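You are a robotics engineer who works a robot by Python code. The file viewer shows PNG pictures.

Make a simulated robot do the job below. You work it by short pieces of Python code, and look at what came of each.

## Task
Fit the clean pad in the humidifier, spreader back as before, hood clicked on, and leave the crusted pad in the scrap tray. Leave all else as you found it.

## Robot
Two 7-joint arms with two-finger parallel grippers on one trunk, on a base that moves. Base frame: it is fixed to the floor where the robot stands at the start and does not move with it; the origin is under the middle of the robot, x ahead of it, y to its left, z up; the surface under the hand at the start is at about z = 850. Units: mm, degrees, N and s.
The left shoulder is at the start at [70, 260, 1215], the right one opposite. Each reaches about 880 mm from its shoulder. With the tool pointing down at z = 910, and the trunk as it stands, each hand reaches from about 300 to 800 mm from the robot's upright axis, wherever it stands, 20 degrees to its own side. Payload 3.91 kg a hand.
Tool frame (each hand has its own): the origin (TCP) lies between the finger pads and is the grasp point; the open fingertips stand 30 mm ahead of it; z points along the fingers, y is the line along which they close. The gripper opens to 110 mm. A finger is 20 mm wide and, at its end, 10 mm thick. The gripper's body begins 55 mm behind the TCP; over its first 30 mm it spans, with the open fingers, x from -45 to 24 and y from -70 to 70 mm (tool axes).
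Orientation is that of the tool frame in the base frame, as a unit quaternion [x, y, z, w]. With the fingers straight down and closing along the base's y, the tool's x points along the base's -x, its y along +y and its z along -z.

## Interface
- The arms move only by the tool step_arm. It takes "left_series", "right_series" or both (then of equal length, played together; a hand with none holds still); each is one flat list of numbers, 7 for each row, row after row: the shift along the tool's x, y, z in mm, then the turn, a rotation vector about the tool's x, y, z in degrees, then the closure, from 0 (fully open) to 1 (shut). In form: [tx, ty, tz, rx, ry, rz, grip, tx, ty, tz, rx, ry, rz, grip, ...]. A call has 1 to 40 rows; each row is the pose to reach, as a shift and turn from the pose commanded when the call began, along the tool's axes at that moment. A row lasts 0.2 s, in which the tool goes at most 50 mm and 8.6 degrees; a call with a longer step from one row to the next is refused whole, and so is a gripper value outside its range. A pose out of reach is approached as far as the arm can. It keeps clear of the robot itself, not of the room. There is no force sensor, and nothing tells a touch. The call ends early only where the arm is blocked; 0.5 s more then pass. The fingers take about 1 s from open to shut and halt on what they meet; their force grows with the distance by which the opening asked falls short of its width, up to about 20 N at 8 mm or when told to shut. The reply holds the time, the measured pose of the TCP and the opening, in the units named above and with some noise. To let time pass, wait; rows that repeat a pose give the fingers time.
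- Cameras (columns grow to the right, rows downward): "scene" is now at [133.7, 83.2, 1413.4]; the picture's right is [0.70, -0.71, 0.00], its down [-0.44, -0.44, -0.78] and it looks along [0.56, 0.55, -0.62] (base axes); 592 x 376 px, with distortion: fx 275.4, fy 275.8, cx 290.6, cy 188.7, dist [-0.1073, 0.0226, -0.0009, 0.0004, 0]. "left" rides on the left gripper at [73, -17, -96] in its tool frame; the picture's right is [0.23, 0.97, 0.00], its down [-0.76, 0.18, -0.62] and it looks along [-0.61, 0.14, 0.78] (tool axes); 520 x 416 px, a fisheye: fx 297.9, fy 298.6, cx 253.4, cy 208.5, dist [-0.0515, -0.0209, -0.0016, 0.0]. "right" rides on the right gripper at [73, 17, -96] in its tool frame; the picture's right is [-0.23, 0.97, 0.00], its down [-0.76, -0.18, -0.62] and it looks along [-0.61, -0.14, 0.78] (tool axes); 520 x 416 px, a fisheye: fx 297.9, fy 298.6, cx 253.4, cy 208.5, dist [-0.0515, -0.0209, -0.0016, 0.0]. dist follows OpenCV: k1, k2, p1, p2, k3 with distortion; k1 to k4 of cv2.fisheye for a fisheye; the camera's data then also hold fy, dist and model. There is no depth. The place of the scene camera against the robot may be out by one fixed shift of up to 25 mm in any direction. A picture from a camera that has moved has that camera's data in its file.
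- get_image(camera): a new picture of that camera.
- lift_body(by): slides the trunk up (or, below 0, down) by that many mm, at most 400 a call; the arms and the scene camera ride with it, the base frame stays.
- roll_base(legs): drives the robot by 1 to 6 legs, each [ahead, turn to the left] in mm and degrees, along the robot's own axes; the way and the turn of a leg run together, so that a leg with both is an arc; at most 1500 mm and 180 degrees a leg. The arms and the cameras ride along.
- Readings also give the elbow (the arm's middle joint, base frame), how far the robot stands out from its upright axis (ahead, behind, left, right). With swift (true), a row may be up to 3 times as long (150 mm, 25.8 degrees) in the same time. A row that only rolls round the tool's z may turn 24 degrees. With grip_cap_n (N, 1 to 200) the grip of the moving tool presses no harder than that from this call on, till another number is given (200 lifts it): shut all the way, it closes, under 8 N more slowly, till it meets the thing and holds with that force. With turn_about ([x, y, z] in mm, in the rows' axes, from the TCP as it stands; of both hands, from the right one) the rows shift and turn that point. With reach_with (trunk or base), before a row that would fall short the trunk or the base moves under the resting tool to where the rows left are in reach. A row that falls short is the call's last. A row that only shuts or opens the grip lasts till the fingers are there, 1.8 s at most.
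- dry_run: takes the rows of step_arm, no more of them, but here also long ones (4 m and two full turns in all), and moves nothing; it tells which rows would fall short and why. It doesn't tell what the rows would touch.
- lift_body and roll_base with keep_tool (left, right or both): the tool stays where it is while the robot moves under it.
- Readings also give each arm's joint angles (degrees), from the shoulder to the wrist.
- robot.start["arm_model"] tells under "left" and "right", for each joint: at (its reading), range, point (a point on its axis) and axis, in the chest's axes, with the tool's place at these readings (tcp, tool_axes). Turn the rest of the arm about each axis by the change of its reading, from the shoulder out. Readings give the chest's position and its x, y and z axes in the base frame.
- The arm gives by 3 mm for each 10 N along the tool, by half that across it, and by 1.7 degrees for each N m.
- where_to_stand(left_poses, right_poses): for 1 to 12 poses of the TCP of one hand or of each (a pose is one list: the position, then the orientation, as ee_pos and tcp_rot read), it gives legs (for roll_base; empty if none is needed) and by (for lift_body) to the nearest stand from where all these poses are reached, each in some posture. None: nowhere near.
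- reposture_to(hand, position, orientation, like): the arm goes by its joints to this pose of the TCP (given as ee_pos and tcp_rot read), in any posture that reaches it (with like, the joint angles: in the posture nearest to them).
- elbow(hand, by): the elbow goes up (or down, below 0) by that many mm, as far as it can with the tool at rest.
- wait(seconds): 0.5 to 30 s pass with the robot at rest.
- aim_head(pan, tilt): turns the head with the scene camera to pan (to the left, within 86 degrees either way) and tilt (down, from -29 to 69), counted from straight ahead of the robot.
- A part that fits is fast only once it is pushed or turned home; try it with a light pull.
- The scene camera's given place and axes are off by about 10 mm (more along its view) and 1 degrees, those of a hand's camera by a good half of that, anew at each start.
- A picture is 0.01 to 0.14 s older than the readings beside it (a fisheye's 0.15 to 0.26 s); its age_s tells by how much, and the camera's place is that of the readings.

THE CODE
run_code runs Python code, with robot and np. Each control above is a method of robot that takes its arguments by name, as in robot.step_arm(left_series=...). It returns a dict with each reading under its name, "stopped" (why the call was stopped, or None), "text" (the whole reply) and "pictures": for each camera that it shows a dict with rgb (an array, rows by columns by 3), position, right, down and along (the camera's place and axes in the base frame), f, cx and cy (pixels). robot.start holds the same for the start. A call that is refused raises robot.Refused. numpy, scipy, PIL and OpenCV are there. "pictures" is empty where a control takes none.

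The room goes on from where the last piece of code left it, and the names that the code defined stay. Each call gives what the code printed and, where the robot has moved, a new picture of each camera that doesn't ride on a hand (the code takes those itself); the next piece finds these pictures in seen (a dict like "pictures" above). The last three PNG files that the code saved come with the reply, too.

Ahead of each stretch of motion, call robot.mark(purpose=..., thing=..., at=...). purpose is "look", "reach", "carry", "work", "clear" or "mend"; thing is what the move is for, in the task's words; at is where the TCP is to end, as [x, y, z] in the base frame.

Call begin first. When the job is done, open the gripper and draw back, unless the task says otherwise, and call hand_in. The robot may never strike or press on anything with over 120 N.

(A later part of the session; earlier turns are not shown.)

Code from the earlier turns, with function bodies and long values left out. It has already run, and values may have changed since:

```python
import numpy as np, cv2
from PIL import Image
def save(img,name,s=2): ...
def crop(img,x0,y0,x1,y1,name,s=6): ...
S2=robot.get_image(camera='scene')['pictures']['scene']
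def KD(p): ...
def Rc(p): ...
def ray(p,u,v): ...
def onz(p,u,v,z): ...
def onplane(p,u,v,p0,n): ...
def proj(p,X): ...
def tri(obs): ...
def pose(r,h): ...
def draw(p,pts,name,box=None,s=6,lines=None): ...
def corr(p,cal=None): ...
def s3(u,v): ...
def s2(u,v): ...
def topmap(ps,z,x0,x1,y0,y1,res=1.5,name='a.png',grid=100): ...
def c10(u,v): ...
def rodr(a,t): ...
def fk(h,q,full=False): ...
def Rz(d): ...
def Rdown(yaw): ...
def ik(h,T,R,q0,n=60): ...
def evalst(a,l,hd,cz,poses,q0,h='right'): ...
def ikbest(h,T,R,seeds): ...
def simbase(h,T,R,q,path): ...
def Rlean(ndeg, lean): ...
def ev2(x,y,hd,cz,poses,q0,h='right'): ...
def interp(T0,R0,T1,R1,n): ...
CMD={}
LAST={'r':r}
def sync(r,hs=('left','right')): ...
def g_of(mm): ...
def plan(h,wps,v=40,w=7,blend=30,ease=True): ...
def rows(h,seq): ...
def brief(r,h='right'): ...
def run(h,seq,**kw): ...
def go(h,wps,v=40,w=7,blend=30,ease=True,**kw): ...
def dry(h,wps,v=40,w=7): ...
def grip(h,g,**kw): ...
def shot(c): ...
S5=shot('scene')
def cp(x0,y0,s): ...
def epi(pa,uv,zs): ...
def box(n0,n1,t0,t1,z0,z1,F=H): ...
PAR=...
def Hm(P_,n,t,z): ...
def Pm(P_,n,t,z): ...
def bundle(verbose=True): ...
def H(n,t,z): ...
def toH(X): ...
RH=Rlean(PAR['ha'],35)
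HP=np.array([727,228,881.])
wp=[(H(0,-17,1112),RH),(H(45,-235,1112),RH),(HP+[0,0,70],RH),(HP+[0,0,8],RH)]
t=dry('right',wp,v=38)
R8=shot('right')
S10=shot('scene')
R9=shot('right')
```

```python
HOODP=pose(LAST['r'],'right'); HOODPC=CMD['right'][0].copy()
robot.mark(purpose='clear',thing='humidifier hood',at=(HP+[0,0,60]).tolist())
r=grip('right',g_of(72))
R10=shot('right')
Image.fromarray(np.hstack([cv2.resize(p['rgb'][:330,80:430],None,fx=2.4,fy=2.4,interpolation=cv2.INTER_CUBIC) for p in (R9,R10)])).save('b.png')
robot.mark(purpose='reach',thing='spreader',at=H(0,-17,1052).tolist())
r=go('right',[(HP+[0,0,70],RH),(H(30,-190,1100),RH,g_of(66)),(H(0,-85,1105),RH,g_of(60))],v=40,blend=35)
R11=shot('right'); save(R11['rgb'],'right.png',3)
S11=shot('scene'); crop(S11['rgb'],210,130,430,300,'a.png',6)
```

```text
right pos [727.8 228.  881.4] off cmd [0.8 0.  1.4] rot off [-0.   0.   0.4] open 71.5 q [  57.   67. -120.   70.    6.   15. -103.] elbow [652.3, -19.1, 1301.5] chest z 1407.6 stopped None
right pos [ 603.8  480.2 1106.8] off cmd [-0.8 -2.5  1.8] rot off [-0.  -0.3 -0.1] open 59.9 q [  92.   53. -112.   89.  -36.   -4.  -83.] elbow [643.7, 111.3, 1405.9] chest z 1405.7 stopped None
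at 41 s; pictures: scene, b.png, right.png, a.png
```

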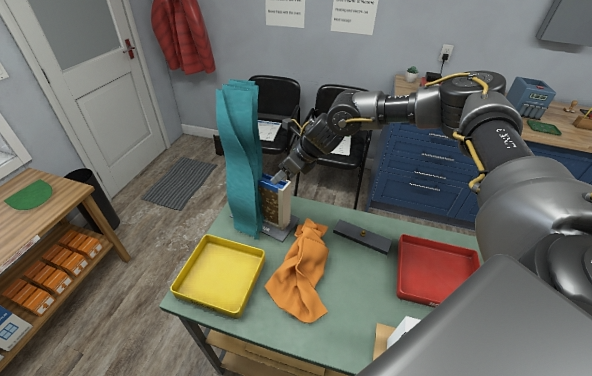

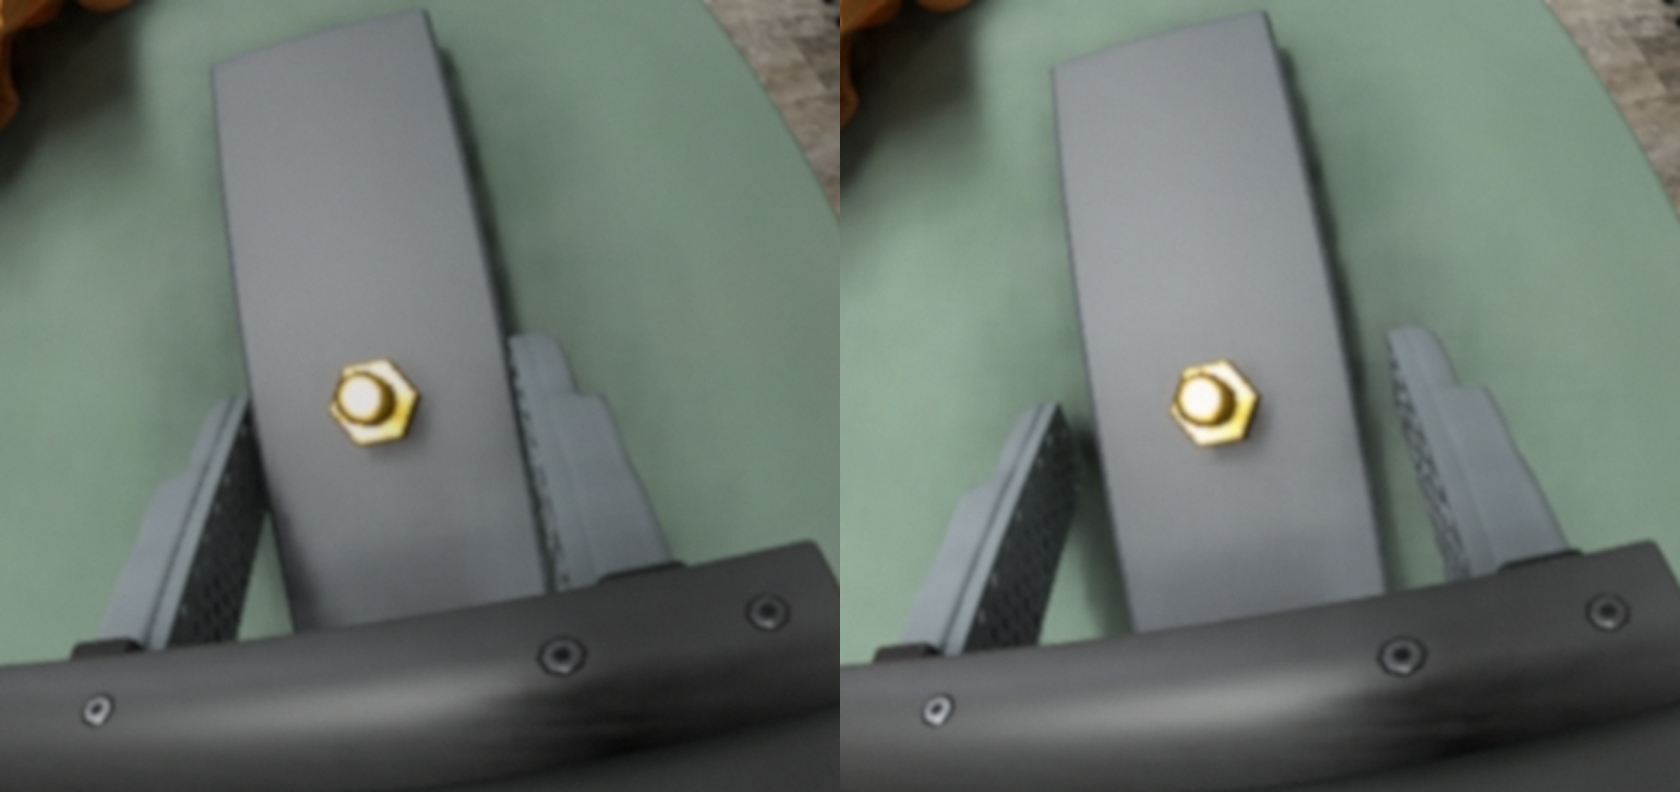

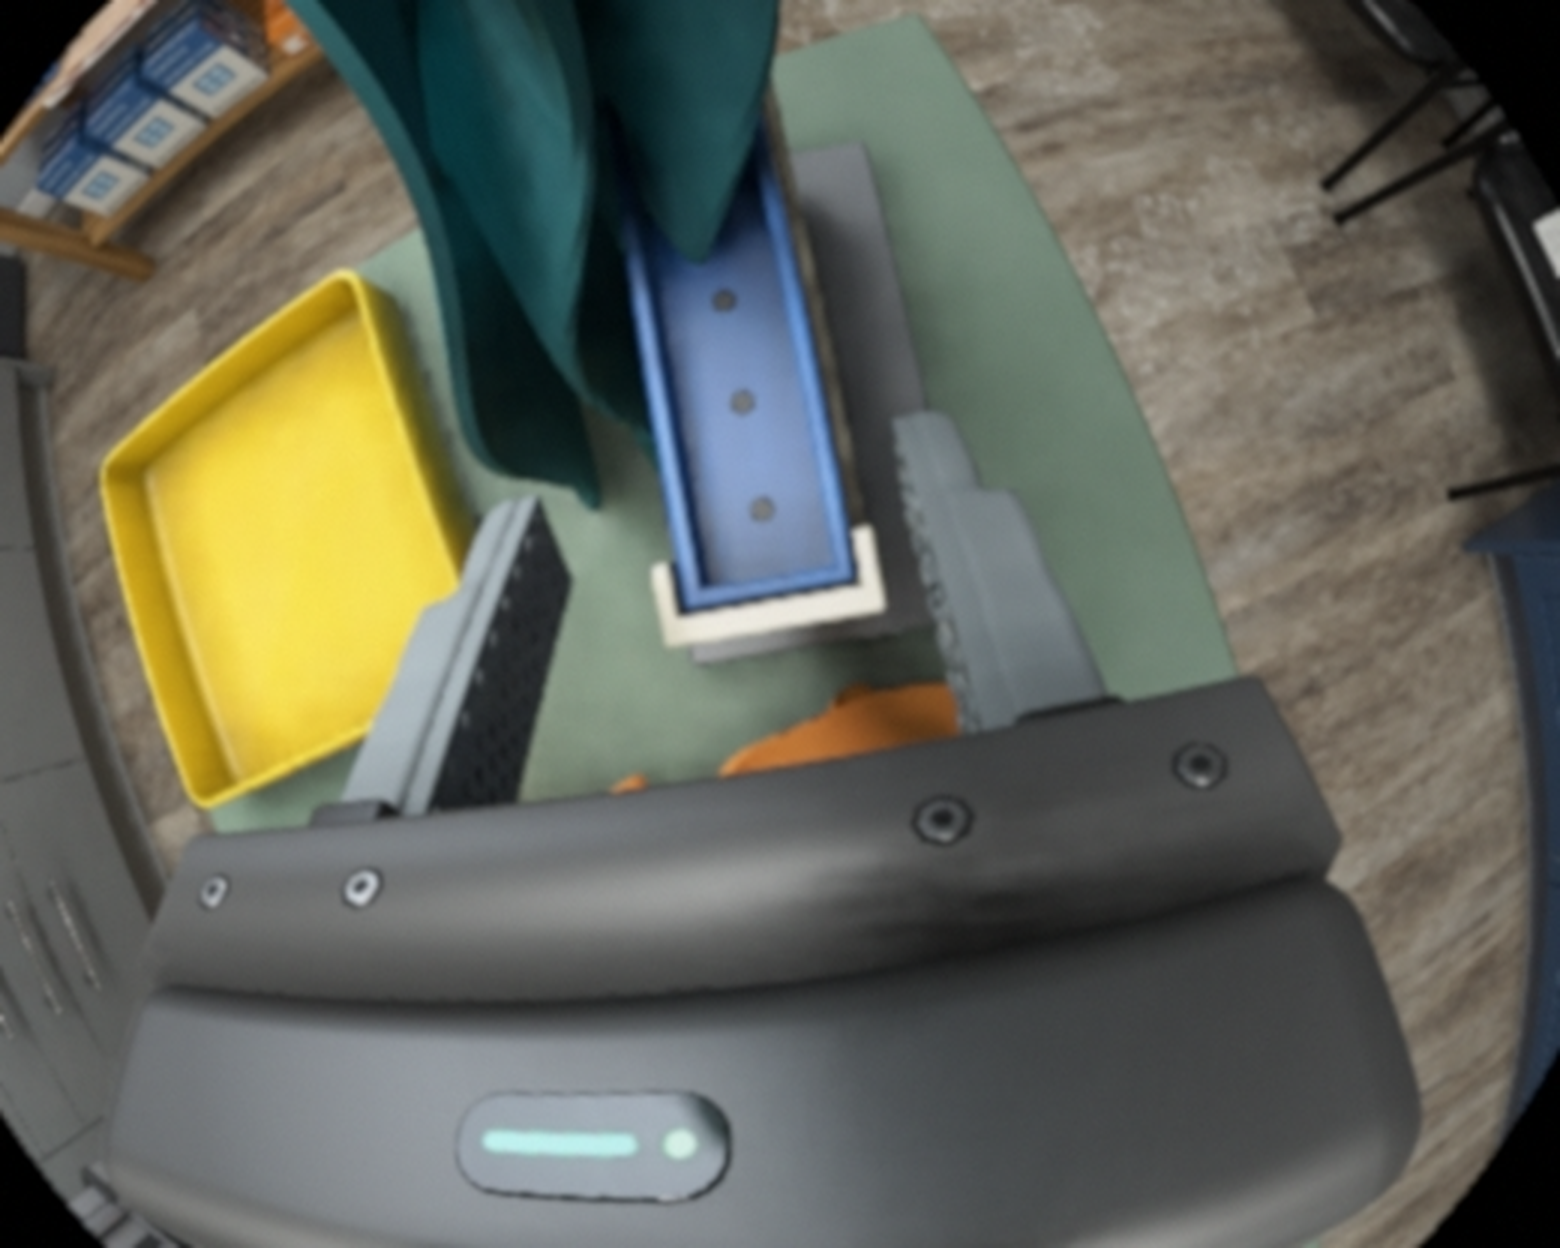

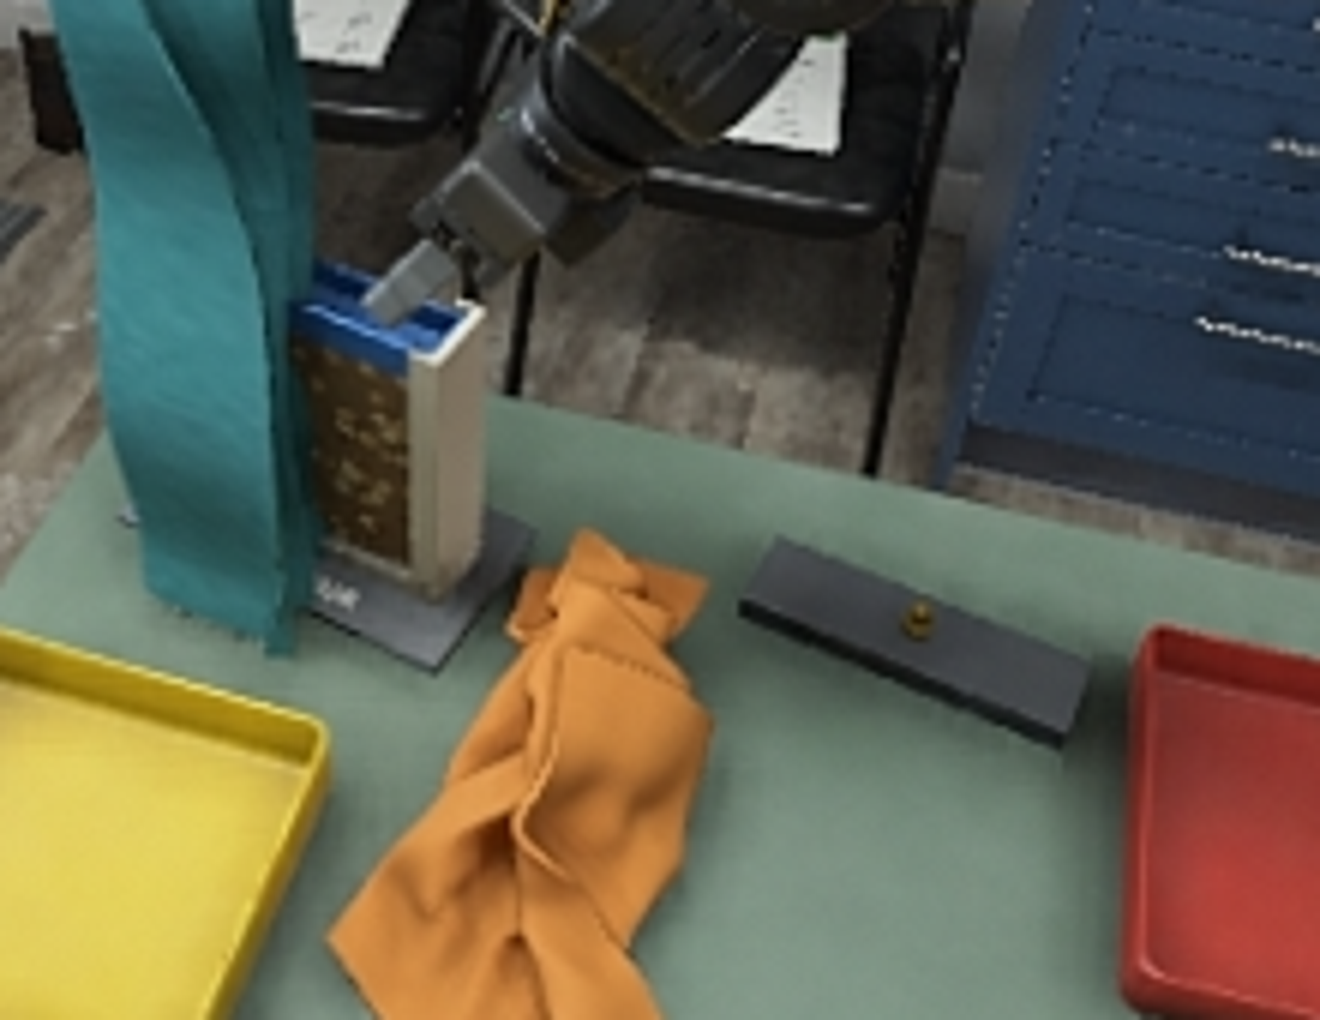

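```python
h10=cp(245,160,16); c10_=corr(S10); cR11=corr(R11)
crop(R11['rgb'],205,150,310,225,'a.png',12)
print('post corners',toH(tri([(c10_,*h10(605,505)),(cR11,*s3(668,647))])[0]),toH(tri([(c10_,*h10(742,357)),(cR11,*s3(886,610))])[0]))
nH=Rz(PAR['ha'])@[1,0,0]
print('post top on face',toH(onplane(c10_,*h10(605,505),H(-23.3,0,0),nH)),toH(onplane(c10_,*h10(742,357),H(23.3,0,0),nH)))
for uv in [(400,408),(400,490),(260,350),(240,425),(500,448),(500,535)]: print(uv,toH(onplane(c10_,*h10(*uv),H(-17,0,0),nH)))
k2=c10
for uv in [(600,498),(690,525)]: print('S2 spreader bottom',toH(onplane(corr(S2),*c10(*uv),H(-17,0,0),nH)))
for z in (1044,1048):
  print(z,'post',[toH(onz(cR11,*s3(*uv),z))[:2] for uv in [(652,568),(668,647),(886,610),(869,526),(680,615),(858,585)]])
  print(z,'spr',[toH(onz(cR11,*s3(*uv),z-3))[:2] for uv in [(684,607),(853,577),(627,270),(780,200)]])
```

```text
post corners [ -23.1  -93.9 1045.3] [  24.4  -94.9 1046.1]
post top on face [ -23.3  -93.2 1045.2] [  23.3  -95.4 1047.1]
(400, 408) [ -17.   -44.  1041.8]
(400, 490) [ -17.   -43.  1020.2]
(260, 350) [ -17.   -12.  1042.2]
(240, 425) [ -17.    -5.5 1019.9]
(500, 448) [ -17.   -66.4 1042. ]
(500, 535) [ -17.   -65.7 1019.2]
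S2 spreader bottom [ -17.   -36.4 1019.2]
S2 spreader bottom [ -17.   -67.6 1022.2]
1044 post [array([-23.3, -77.1]), array([-23.1, -94.5]), array([ 24.5, -95.1]), array([ 24.2, -77.1]), array([-19.1, -88.2]), array([ 19.6, -88.9])]
1044 spr [array([-18.6, -86.7]), array([ 18.8, -87.1]), array([-17.9,  -7.5]), array([20. ,  1.4])]
1048 post [array([-22.4, -77.2]), array([-22.2, -94.3]), array([ 24.4, -94.9]), array([ 24.2, -77.3]), array([-18.3, -88.1]), array([ 19.6, -88.8])]
1048 spr [array([-17.7, -86.6]), array([ 18.9, -87. ]), array([-17. ,  -9.1]), array([20. , -0.4])]
at 41 s; pictures: a.png
```

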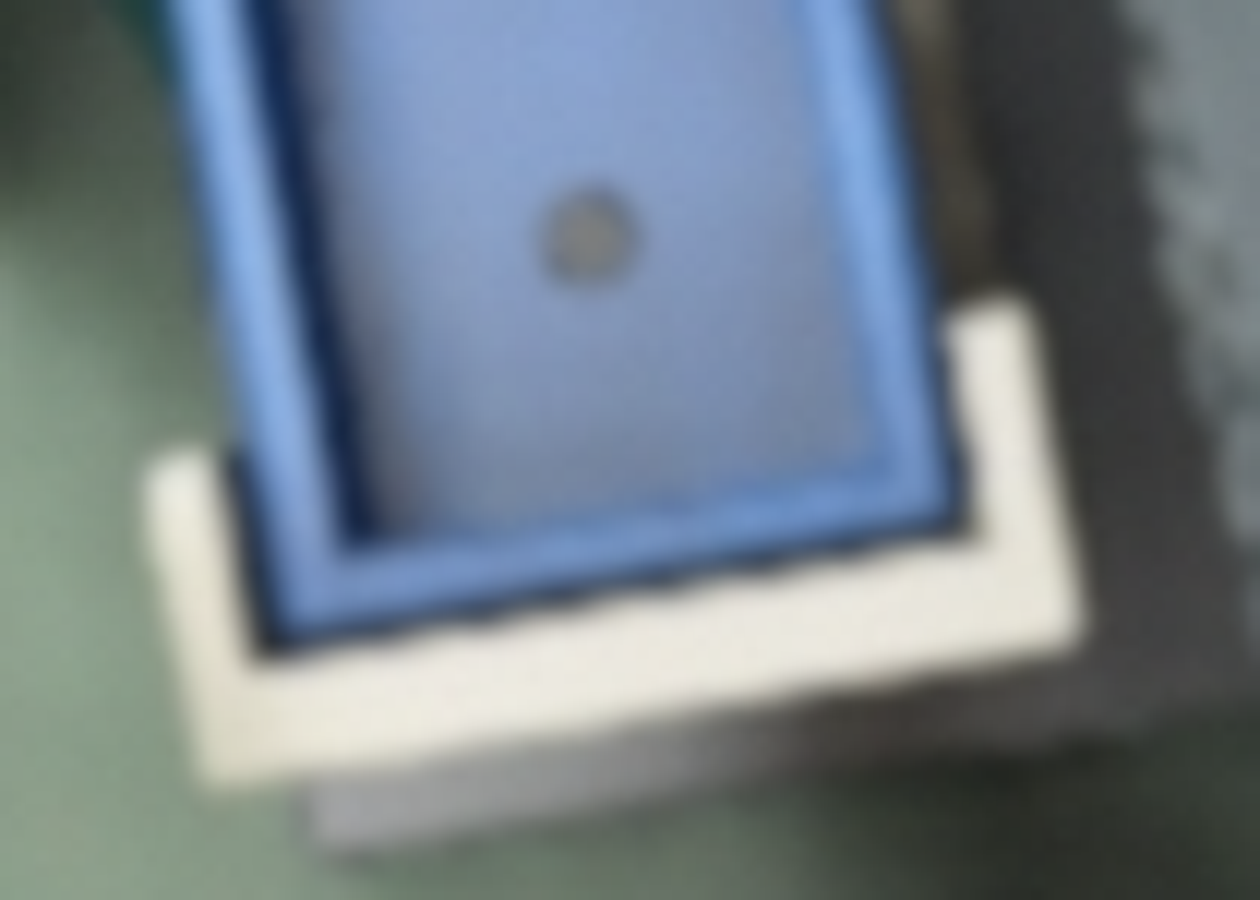

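```python
robot.mark(purpose='reach',thing='spreader',at=H(0.3,-16,1052).tolist())
r=go('right',[(H(0.3,-30,1085),RH,g_of(54)),(H(0.3,-16,1052),RH,g_of(54))],v=22,blend=15)
R12=shot('right')
r=grip('right',1.0)
R13=shot('right'); SPG=pose(r,'right'); print(toH(SPG[0]))
def pair(ps,name,box=(80,0,430,330),s=2.4): Image.fromarray(np.hstack([cv2.resize(p['rgb'][box[1]:box[3],box[0]:box[2]],None,fx=s,fy=s,interpolation=cv2.INTER_CUBIC) for p in ps])).save(name)
pair([R12,R13],'right.png')
S12=shot('scene'); crop(S12['rgb'],210,110,350,250,'a.png',8)
```

```text
right pos [ 596.8  548.5 1053.5] off cmd [-0.2 -2.8  1.5] rot off [-0.3 -0.3 -0. ] open 54.0 q [  85.   40. -111.   70.  -31.    1.  -85.] elbow [609.2, 181.7, 1367.9] chest z 1405.7 stopped None
right pos [ 597.2  548.9 1053.1] off cmd [ 0.2 -2.4  1.1] rot off [-0.2 -0.5 -0.3] open 37.7 q [  85.   40. -111.   70.  -31.    1.  -85.] elbow [610.9, 183.6, 1363.9] chest z 1405.7 stopped None
[   0.2  -18.4 1053.1]
at 43 s; pictures: scene, right.png, a.png
```

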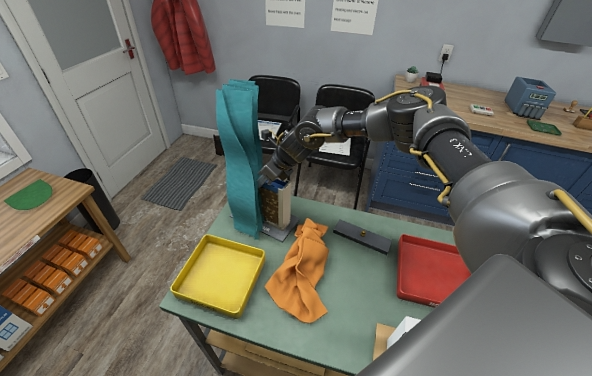

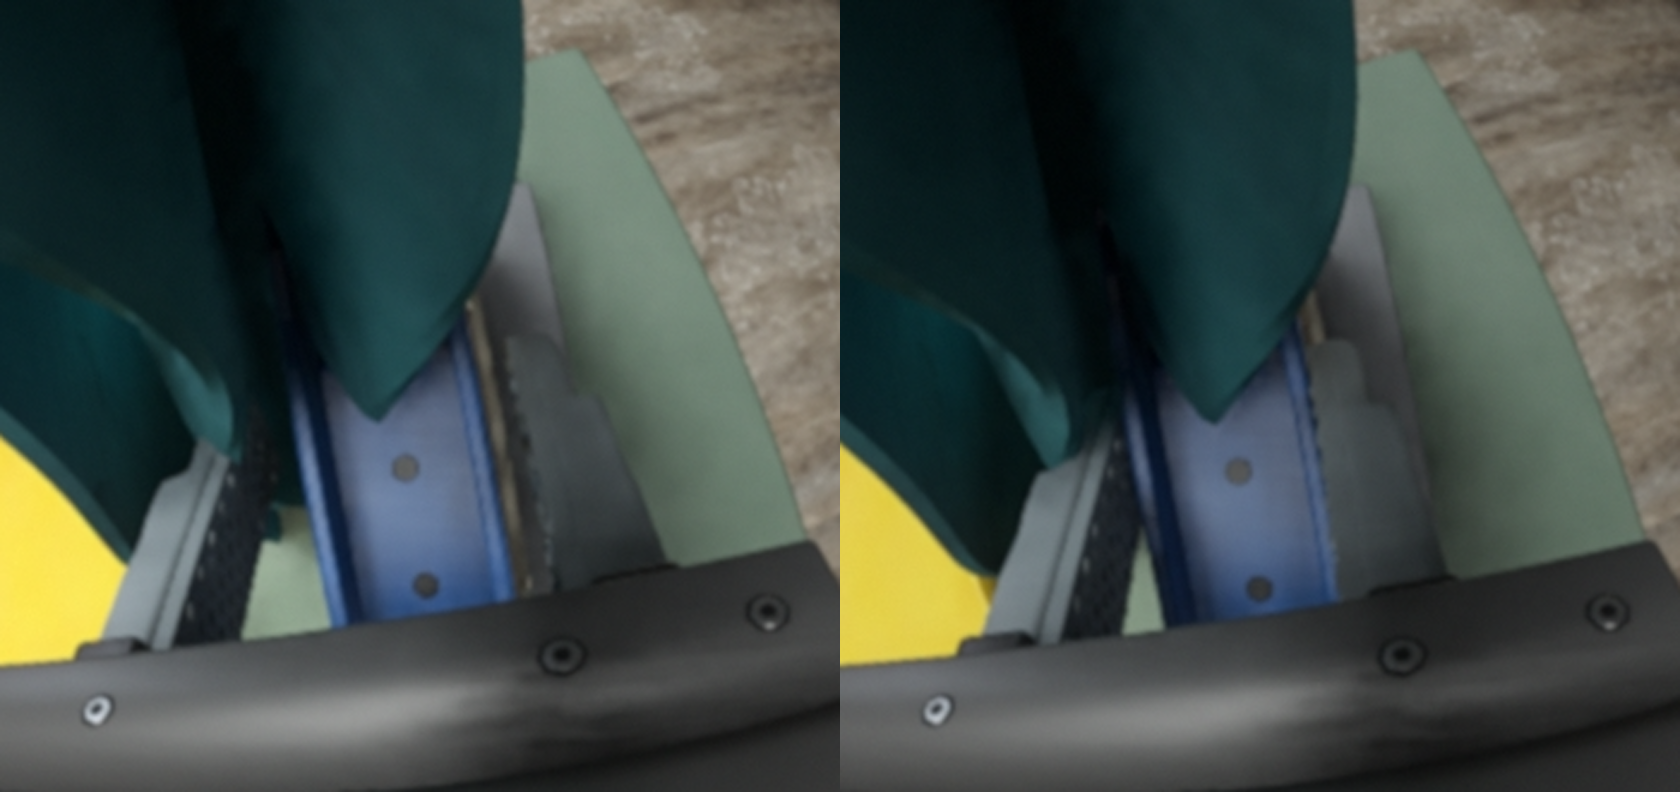

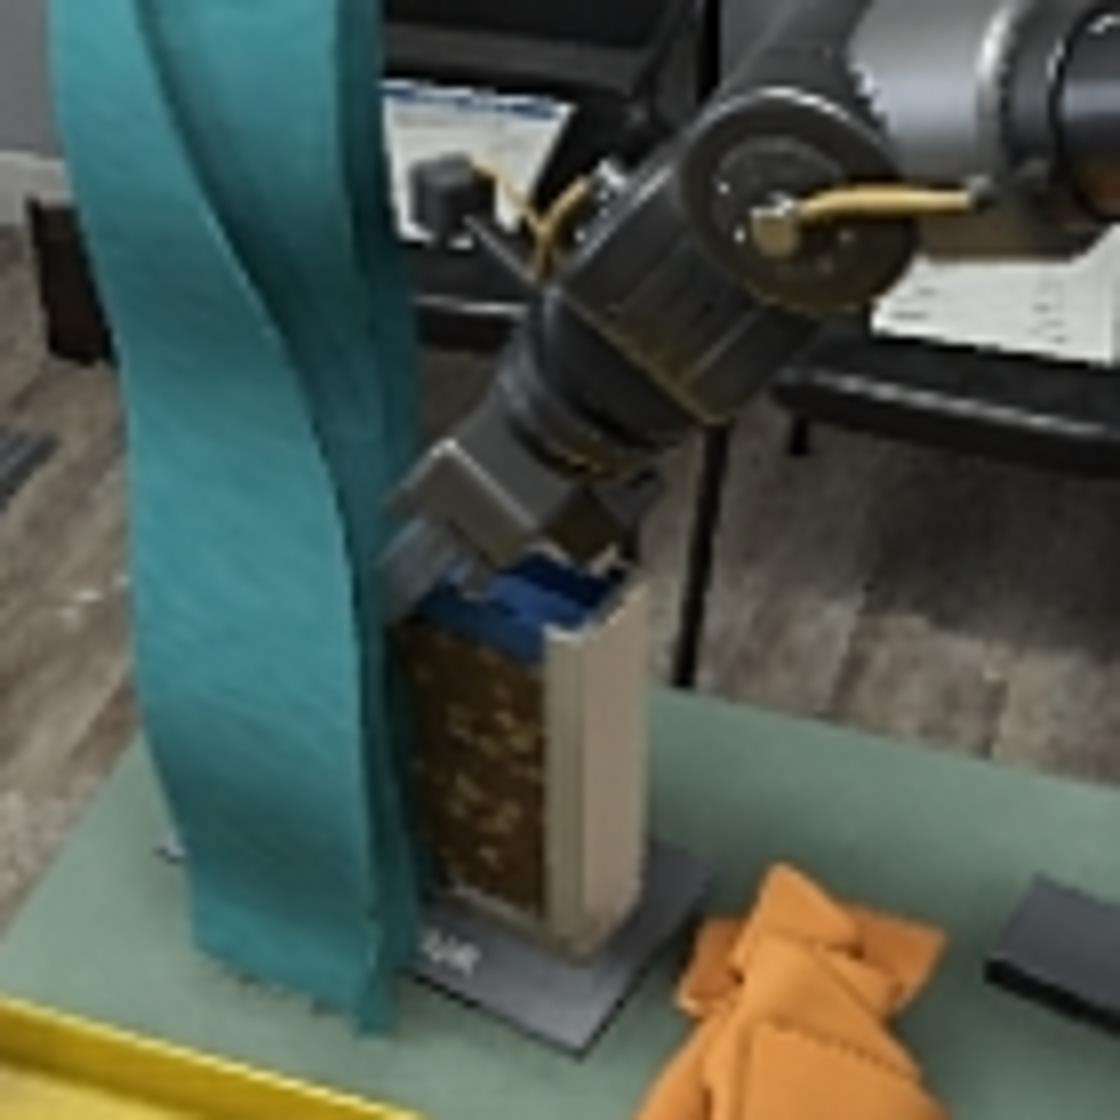

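```python
SP=np.array([612,178,883.])
robot.mark(purpose='carry',thing='spreader',at=SP.tolist())
r=go('right',[(H(0.3,-17.5,1058),RH),(H(0.3,-17.5,1100),RH)],v=14,blend=3)
R14=shot('right'); pair([R13,R14],'right.png')
S13=shot('scene'); crop(S13['rgb'],210,110,350,250,'a.png',8); print(toH(pose(r,'right')[0]))
```

```text
right pos [ 596.4  548.8 1101.8] off cmd [-0.8 -1.   1.8] rot off [-0.1 -0.3 -0.1] open 37.5 q [  91.   42. -112.   75.  -35.    2.  -82.] elbow [615.2, 176.3, 1396.0] chest z 1402.5 stopped None
[  -0.6  -18.4 1101.8]
at 45 s; pictures: scene, right.png, a.png
```

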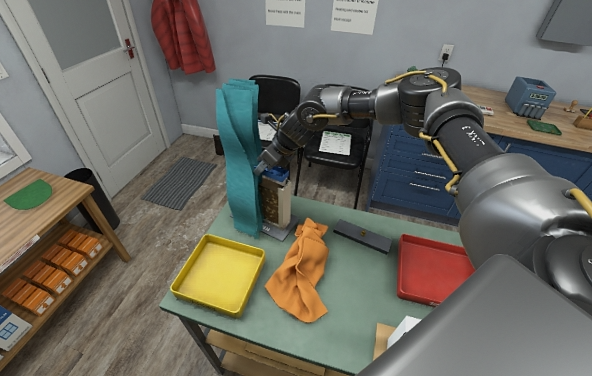

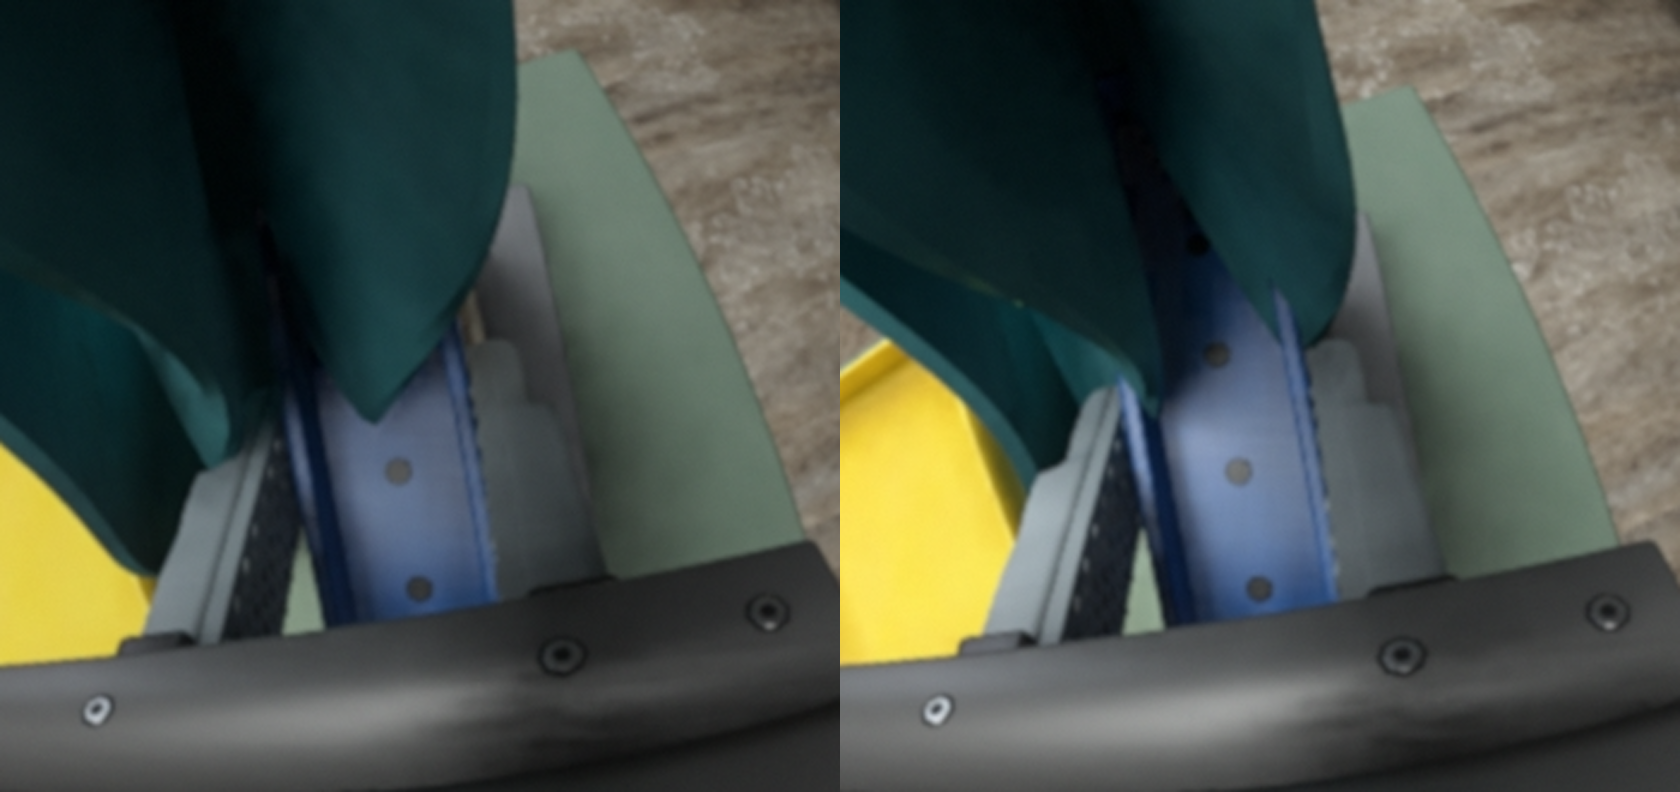

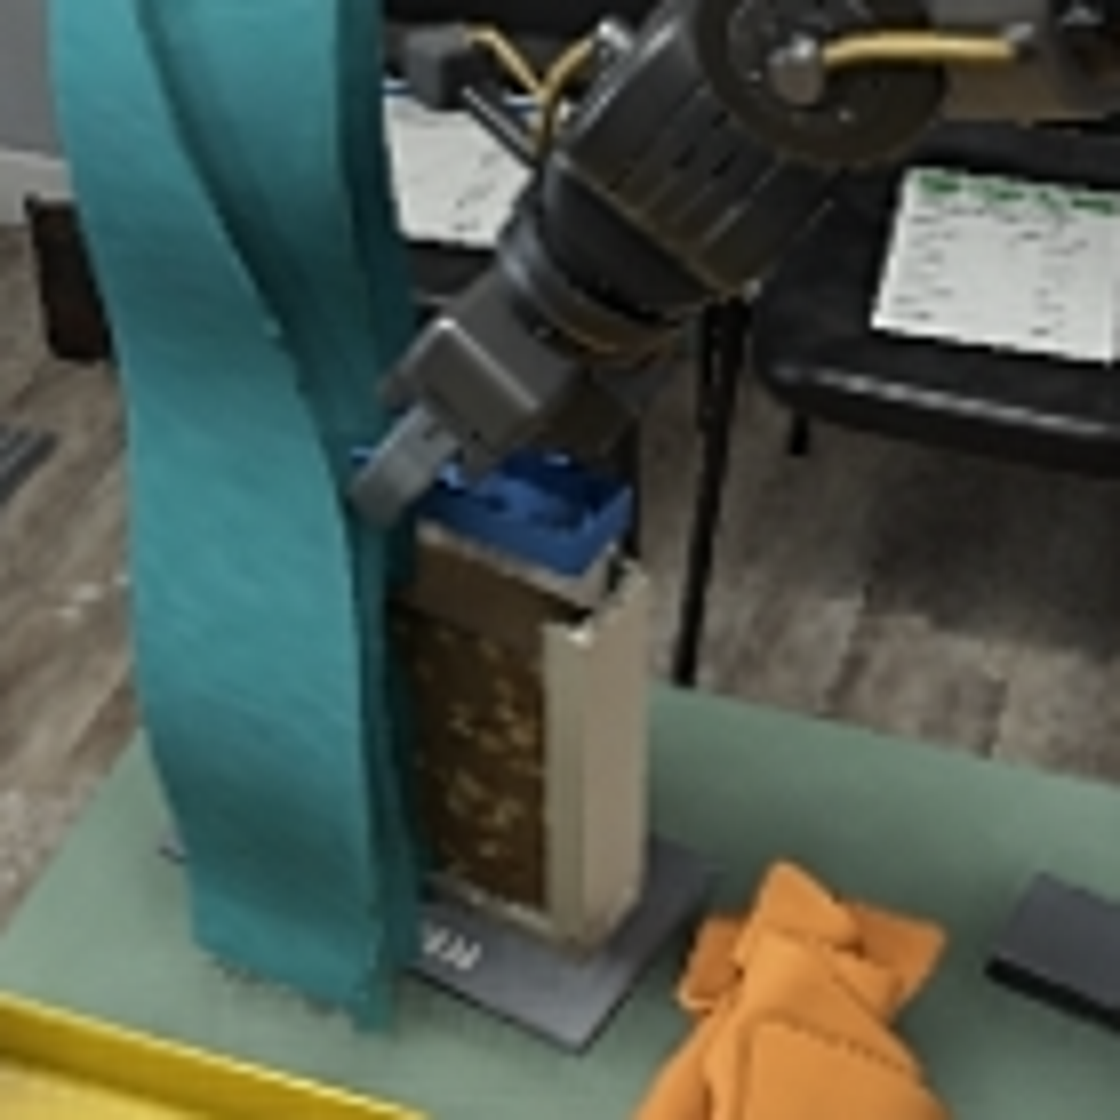

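```python
wp=[(H(0,-215,1100),RH),(SP+[0,0,70],RH),(SP+[0,0,6],RH)]
t=dry('right',wp,v=38)
if 'every row' in t['text']:
    r=go('right',wp,v=38,blend=30)
    r=go('right',[(SP+[0,0,-1],RH)],v=5)
R15=shot('right'); save(R15['rgb'],'right.png',2)
S14=shot('scene'); crop(S14['rgb'],210,130,430,320,'a.png',6)
```

```text
every row is in reach
right pos [610.5 174.2 891.6] off cmd [-1.5 -3.8  2.6] rot off [ 0.  -0.1 -0.1] open 37.5 q [  56.   75. -126.   98.   12.   -6. -110.] elbow [655.9, -67.9, 1323.7] chest z 1407.2 stopped None
right pos [611.7 175.4 883.4] off cmd [-0.3 -2.6  1.4] rot off [ 0.3 -0.2 -0.1] open 37.5 q [  55.   74. -125.   97.   14.   -6. -109.] elbow [654.3, -63.4, 1318.5] chest z 1407.0 stopped None
at 49 s; pictures: scene, right.png, a.png
```

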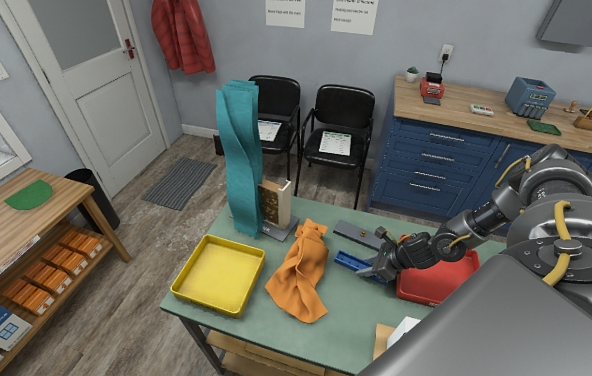

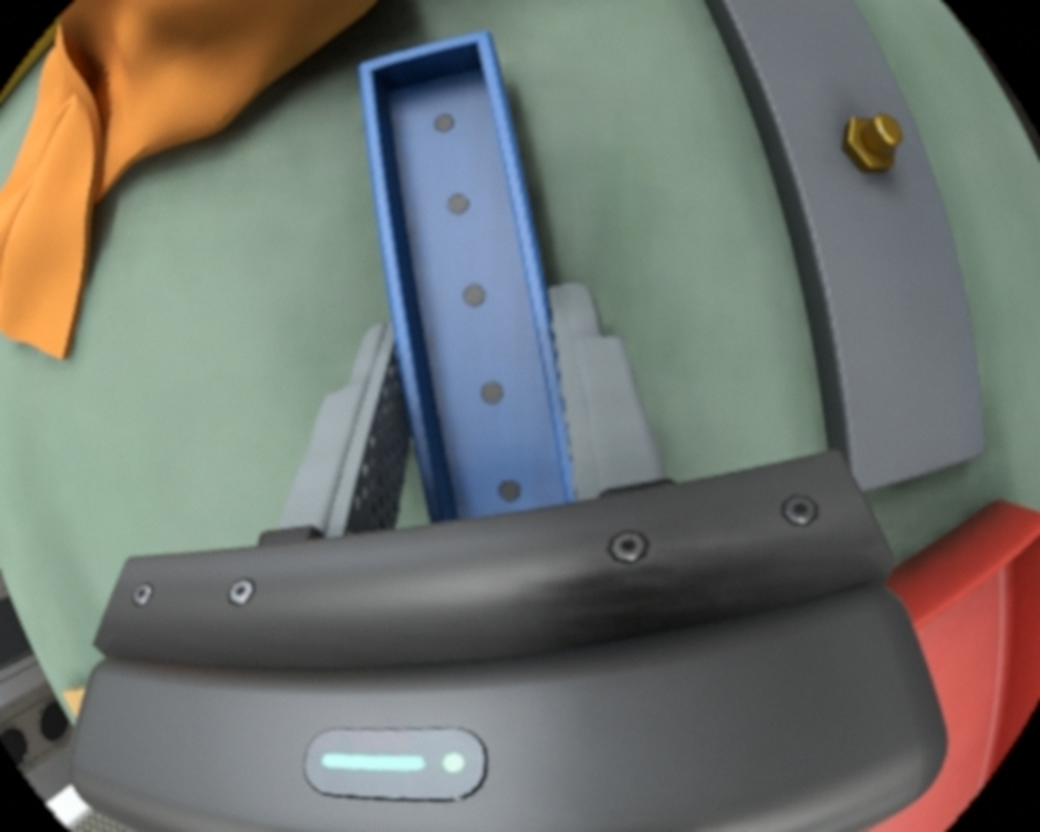

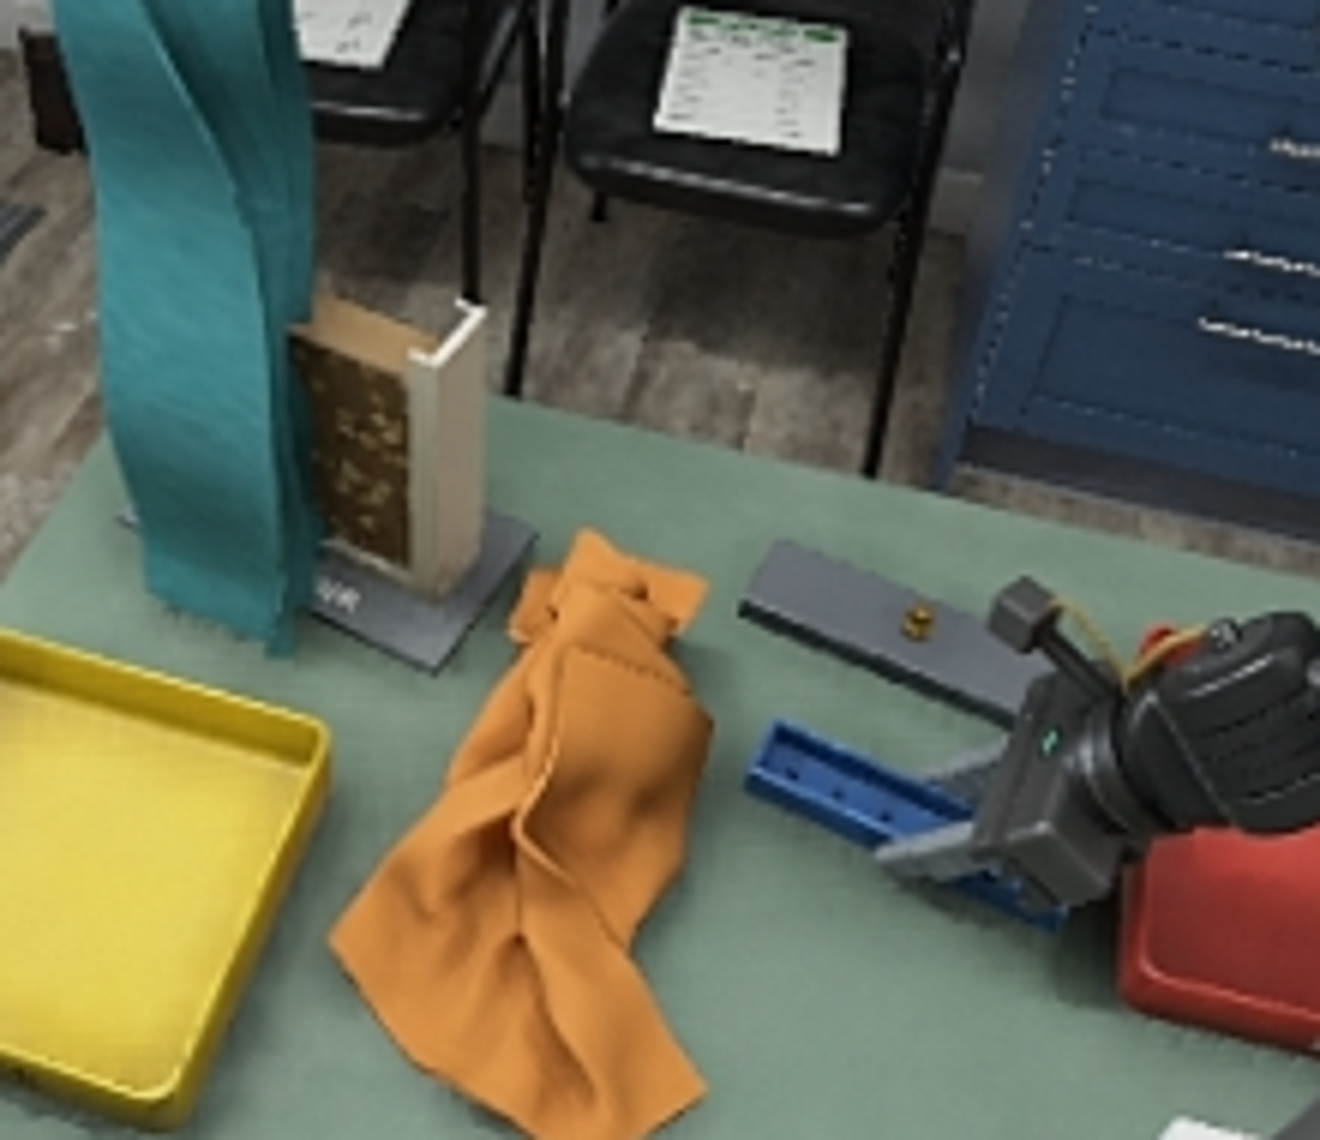

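```python
SPP=pose(LAST['r'],'right')
robot.mark(purpose='clear',thing='spreader',at=(SP+[0,0,60]).tolist())
r=grip('right',g_of(56))
R16=shot('right'); pair([R15,R16],'b.png')
RP=Rlean(PAR['ha'],25)
robot.mark(purpose='reach',thing='crusted pad',at=H(0.3,-12,1024).tolist())
r=go('right',[(SP+[0,0,70],RH),(H(5,-190,1100),RP),(H(0.3,-70,1098),RP,g_of(56))],v=40,blend=35)
R17=shot('right'); save(R17['rgb'],'right.png',3)
S15=shot('scene'); crop(S15['rgb'],210,130,500,320,'a.png',5)
```

```text
right pos [611.7 175.5 883.3] off cmd [-0.3 -2.5  1.3] rot off [ 0.3 -0.2 -0.1] open 55.2 q [  55.   74. -125.   97.   14.   -6. -109.] elbow [654.3, -63.4, 1318.5] chest z 1407.1 stopped None
right pos [ 601.8  496.8 1098.5] off cmd [-1.4 -0.8  0.5] rot off [-0.2 -0.1  0.1] open 55.2 q [  90.   45. -105.   78.  -51.    0.  -84.] elbow [629.9, 158.0, 1398.1] chest z 1404.1 stopped None
at 53 s; pictures: scene, b.png, right.png, a.png
```

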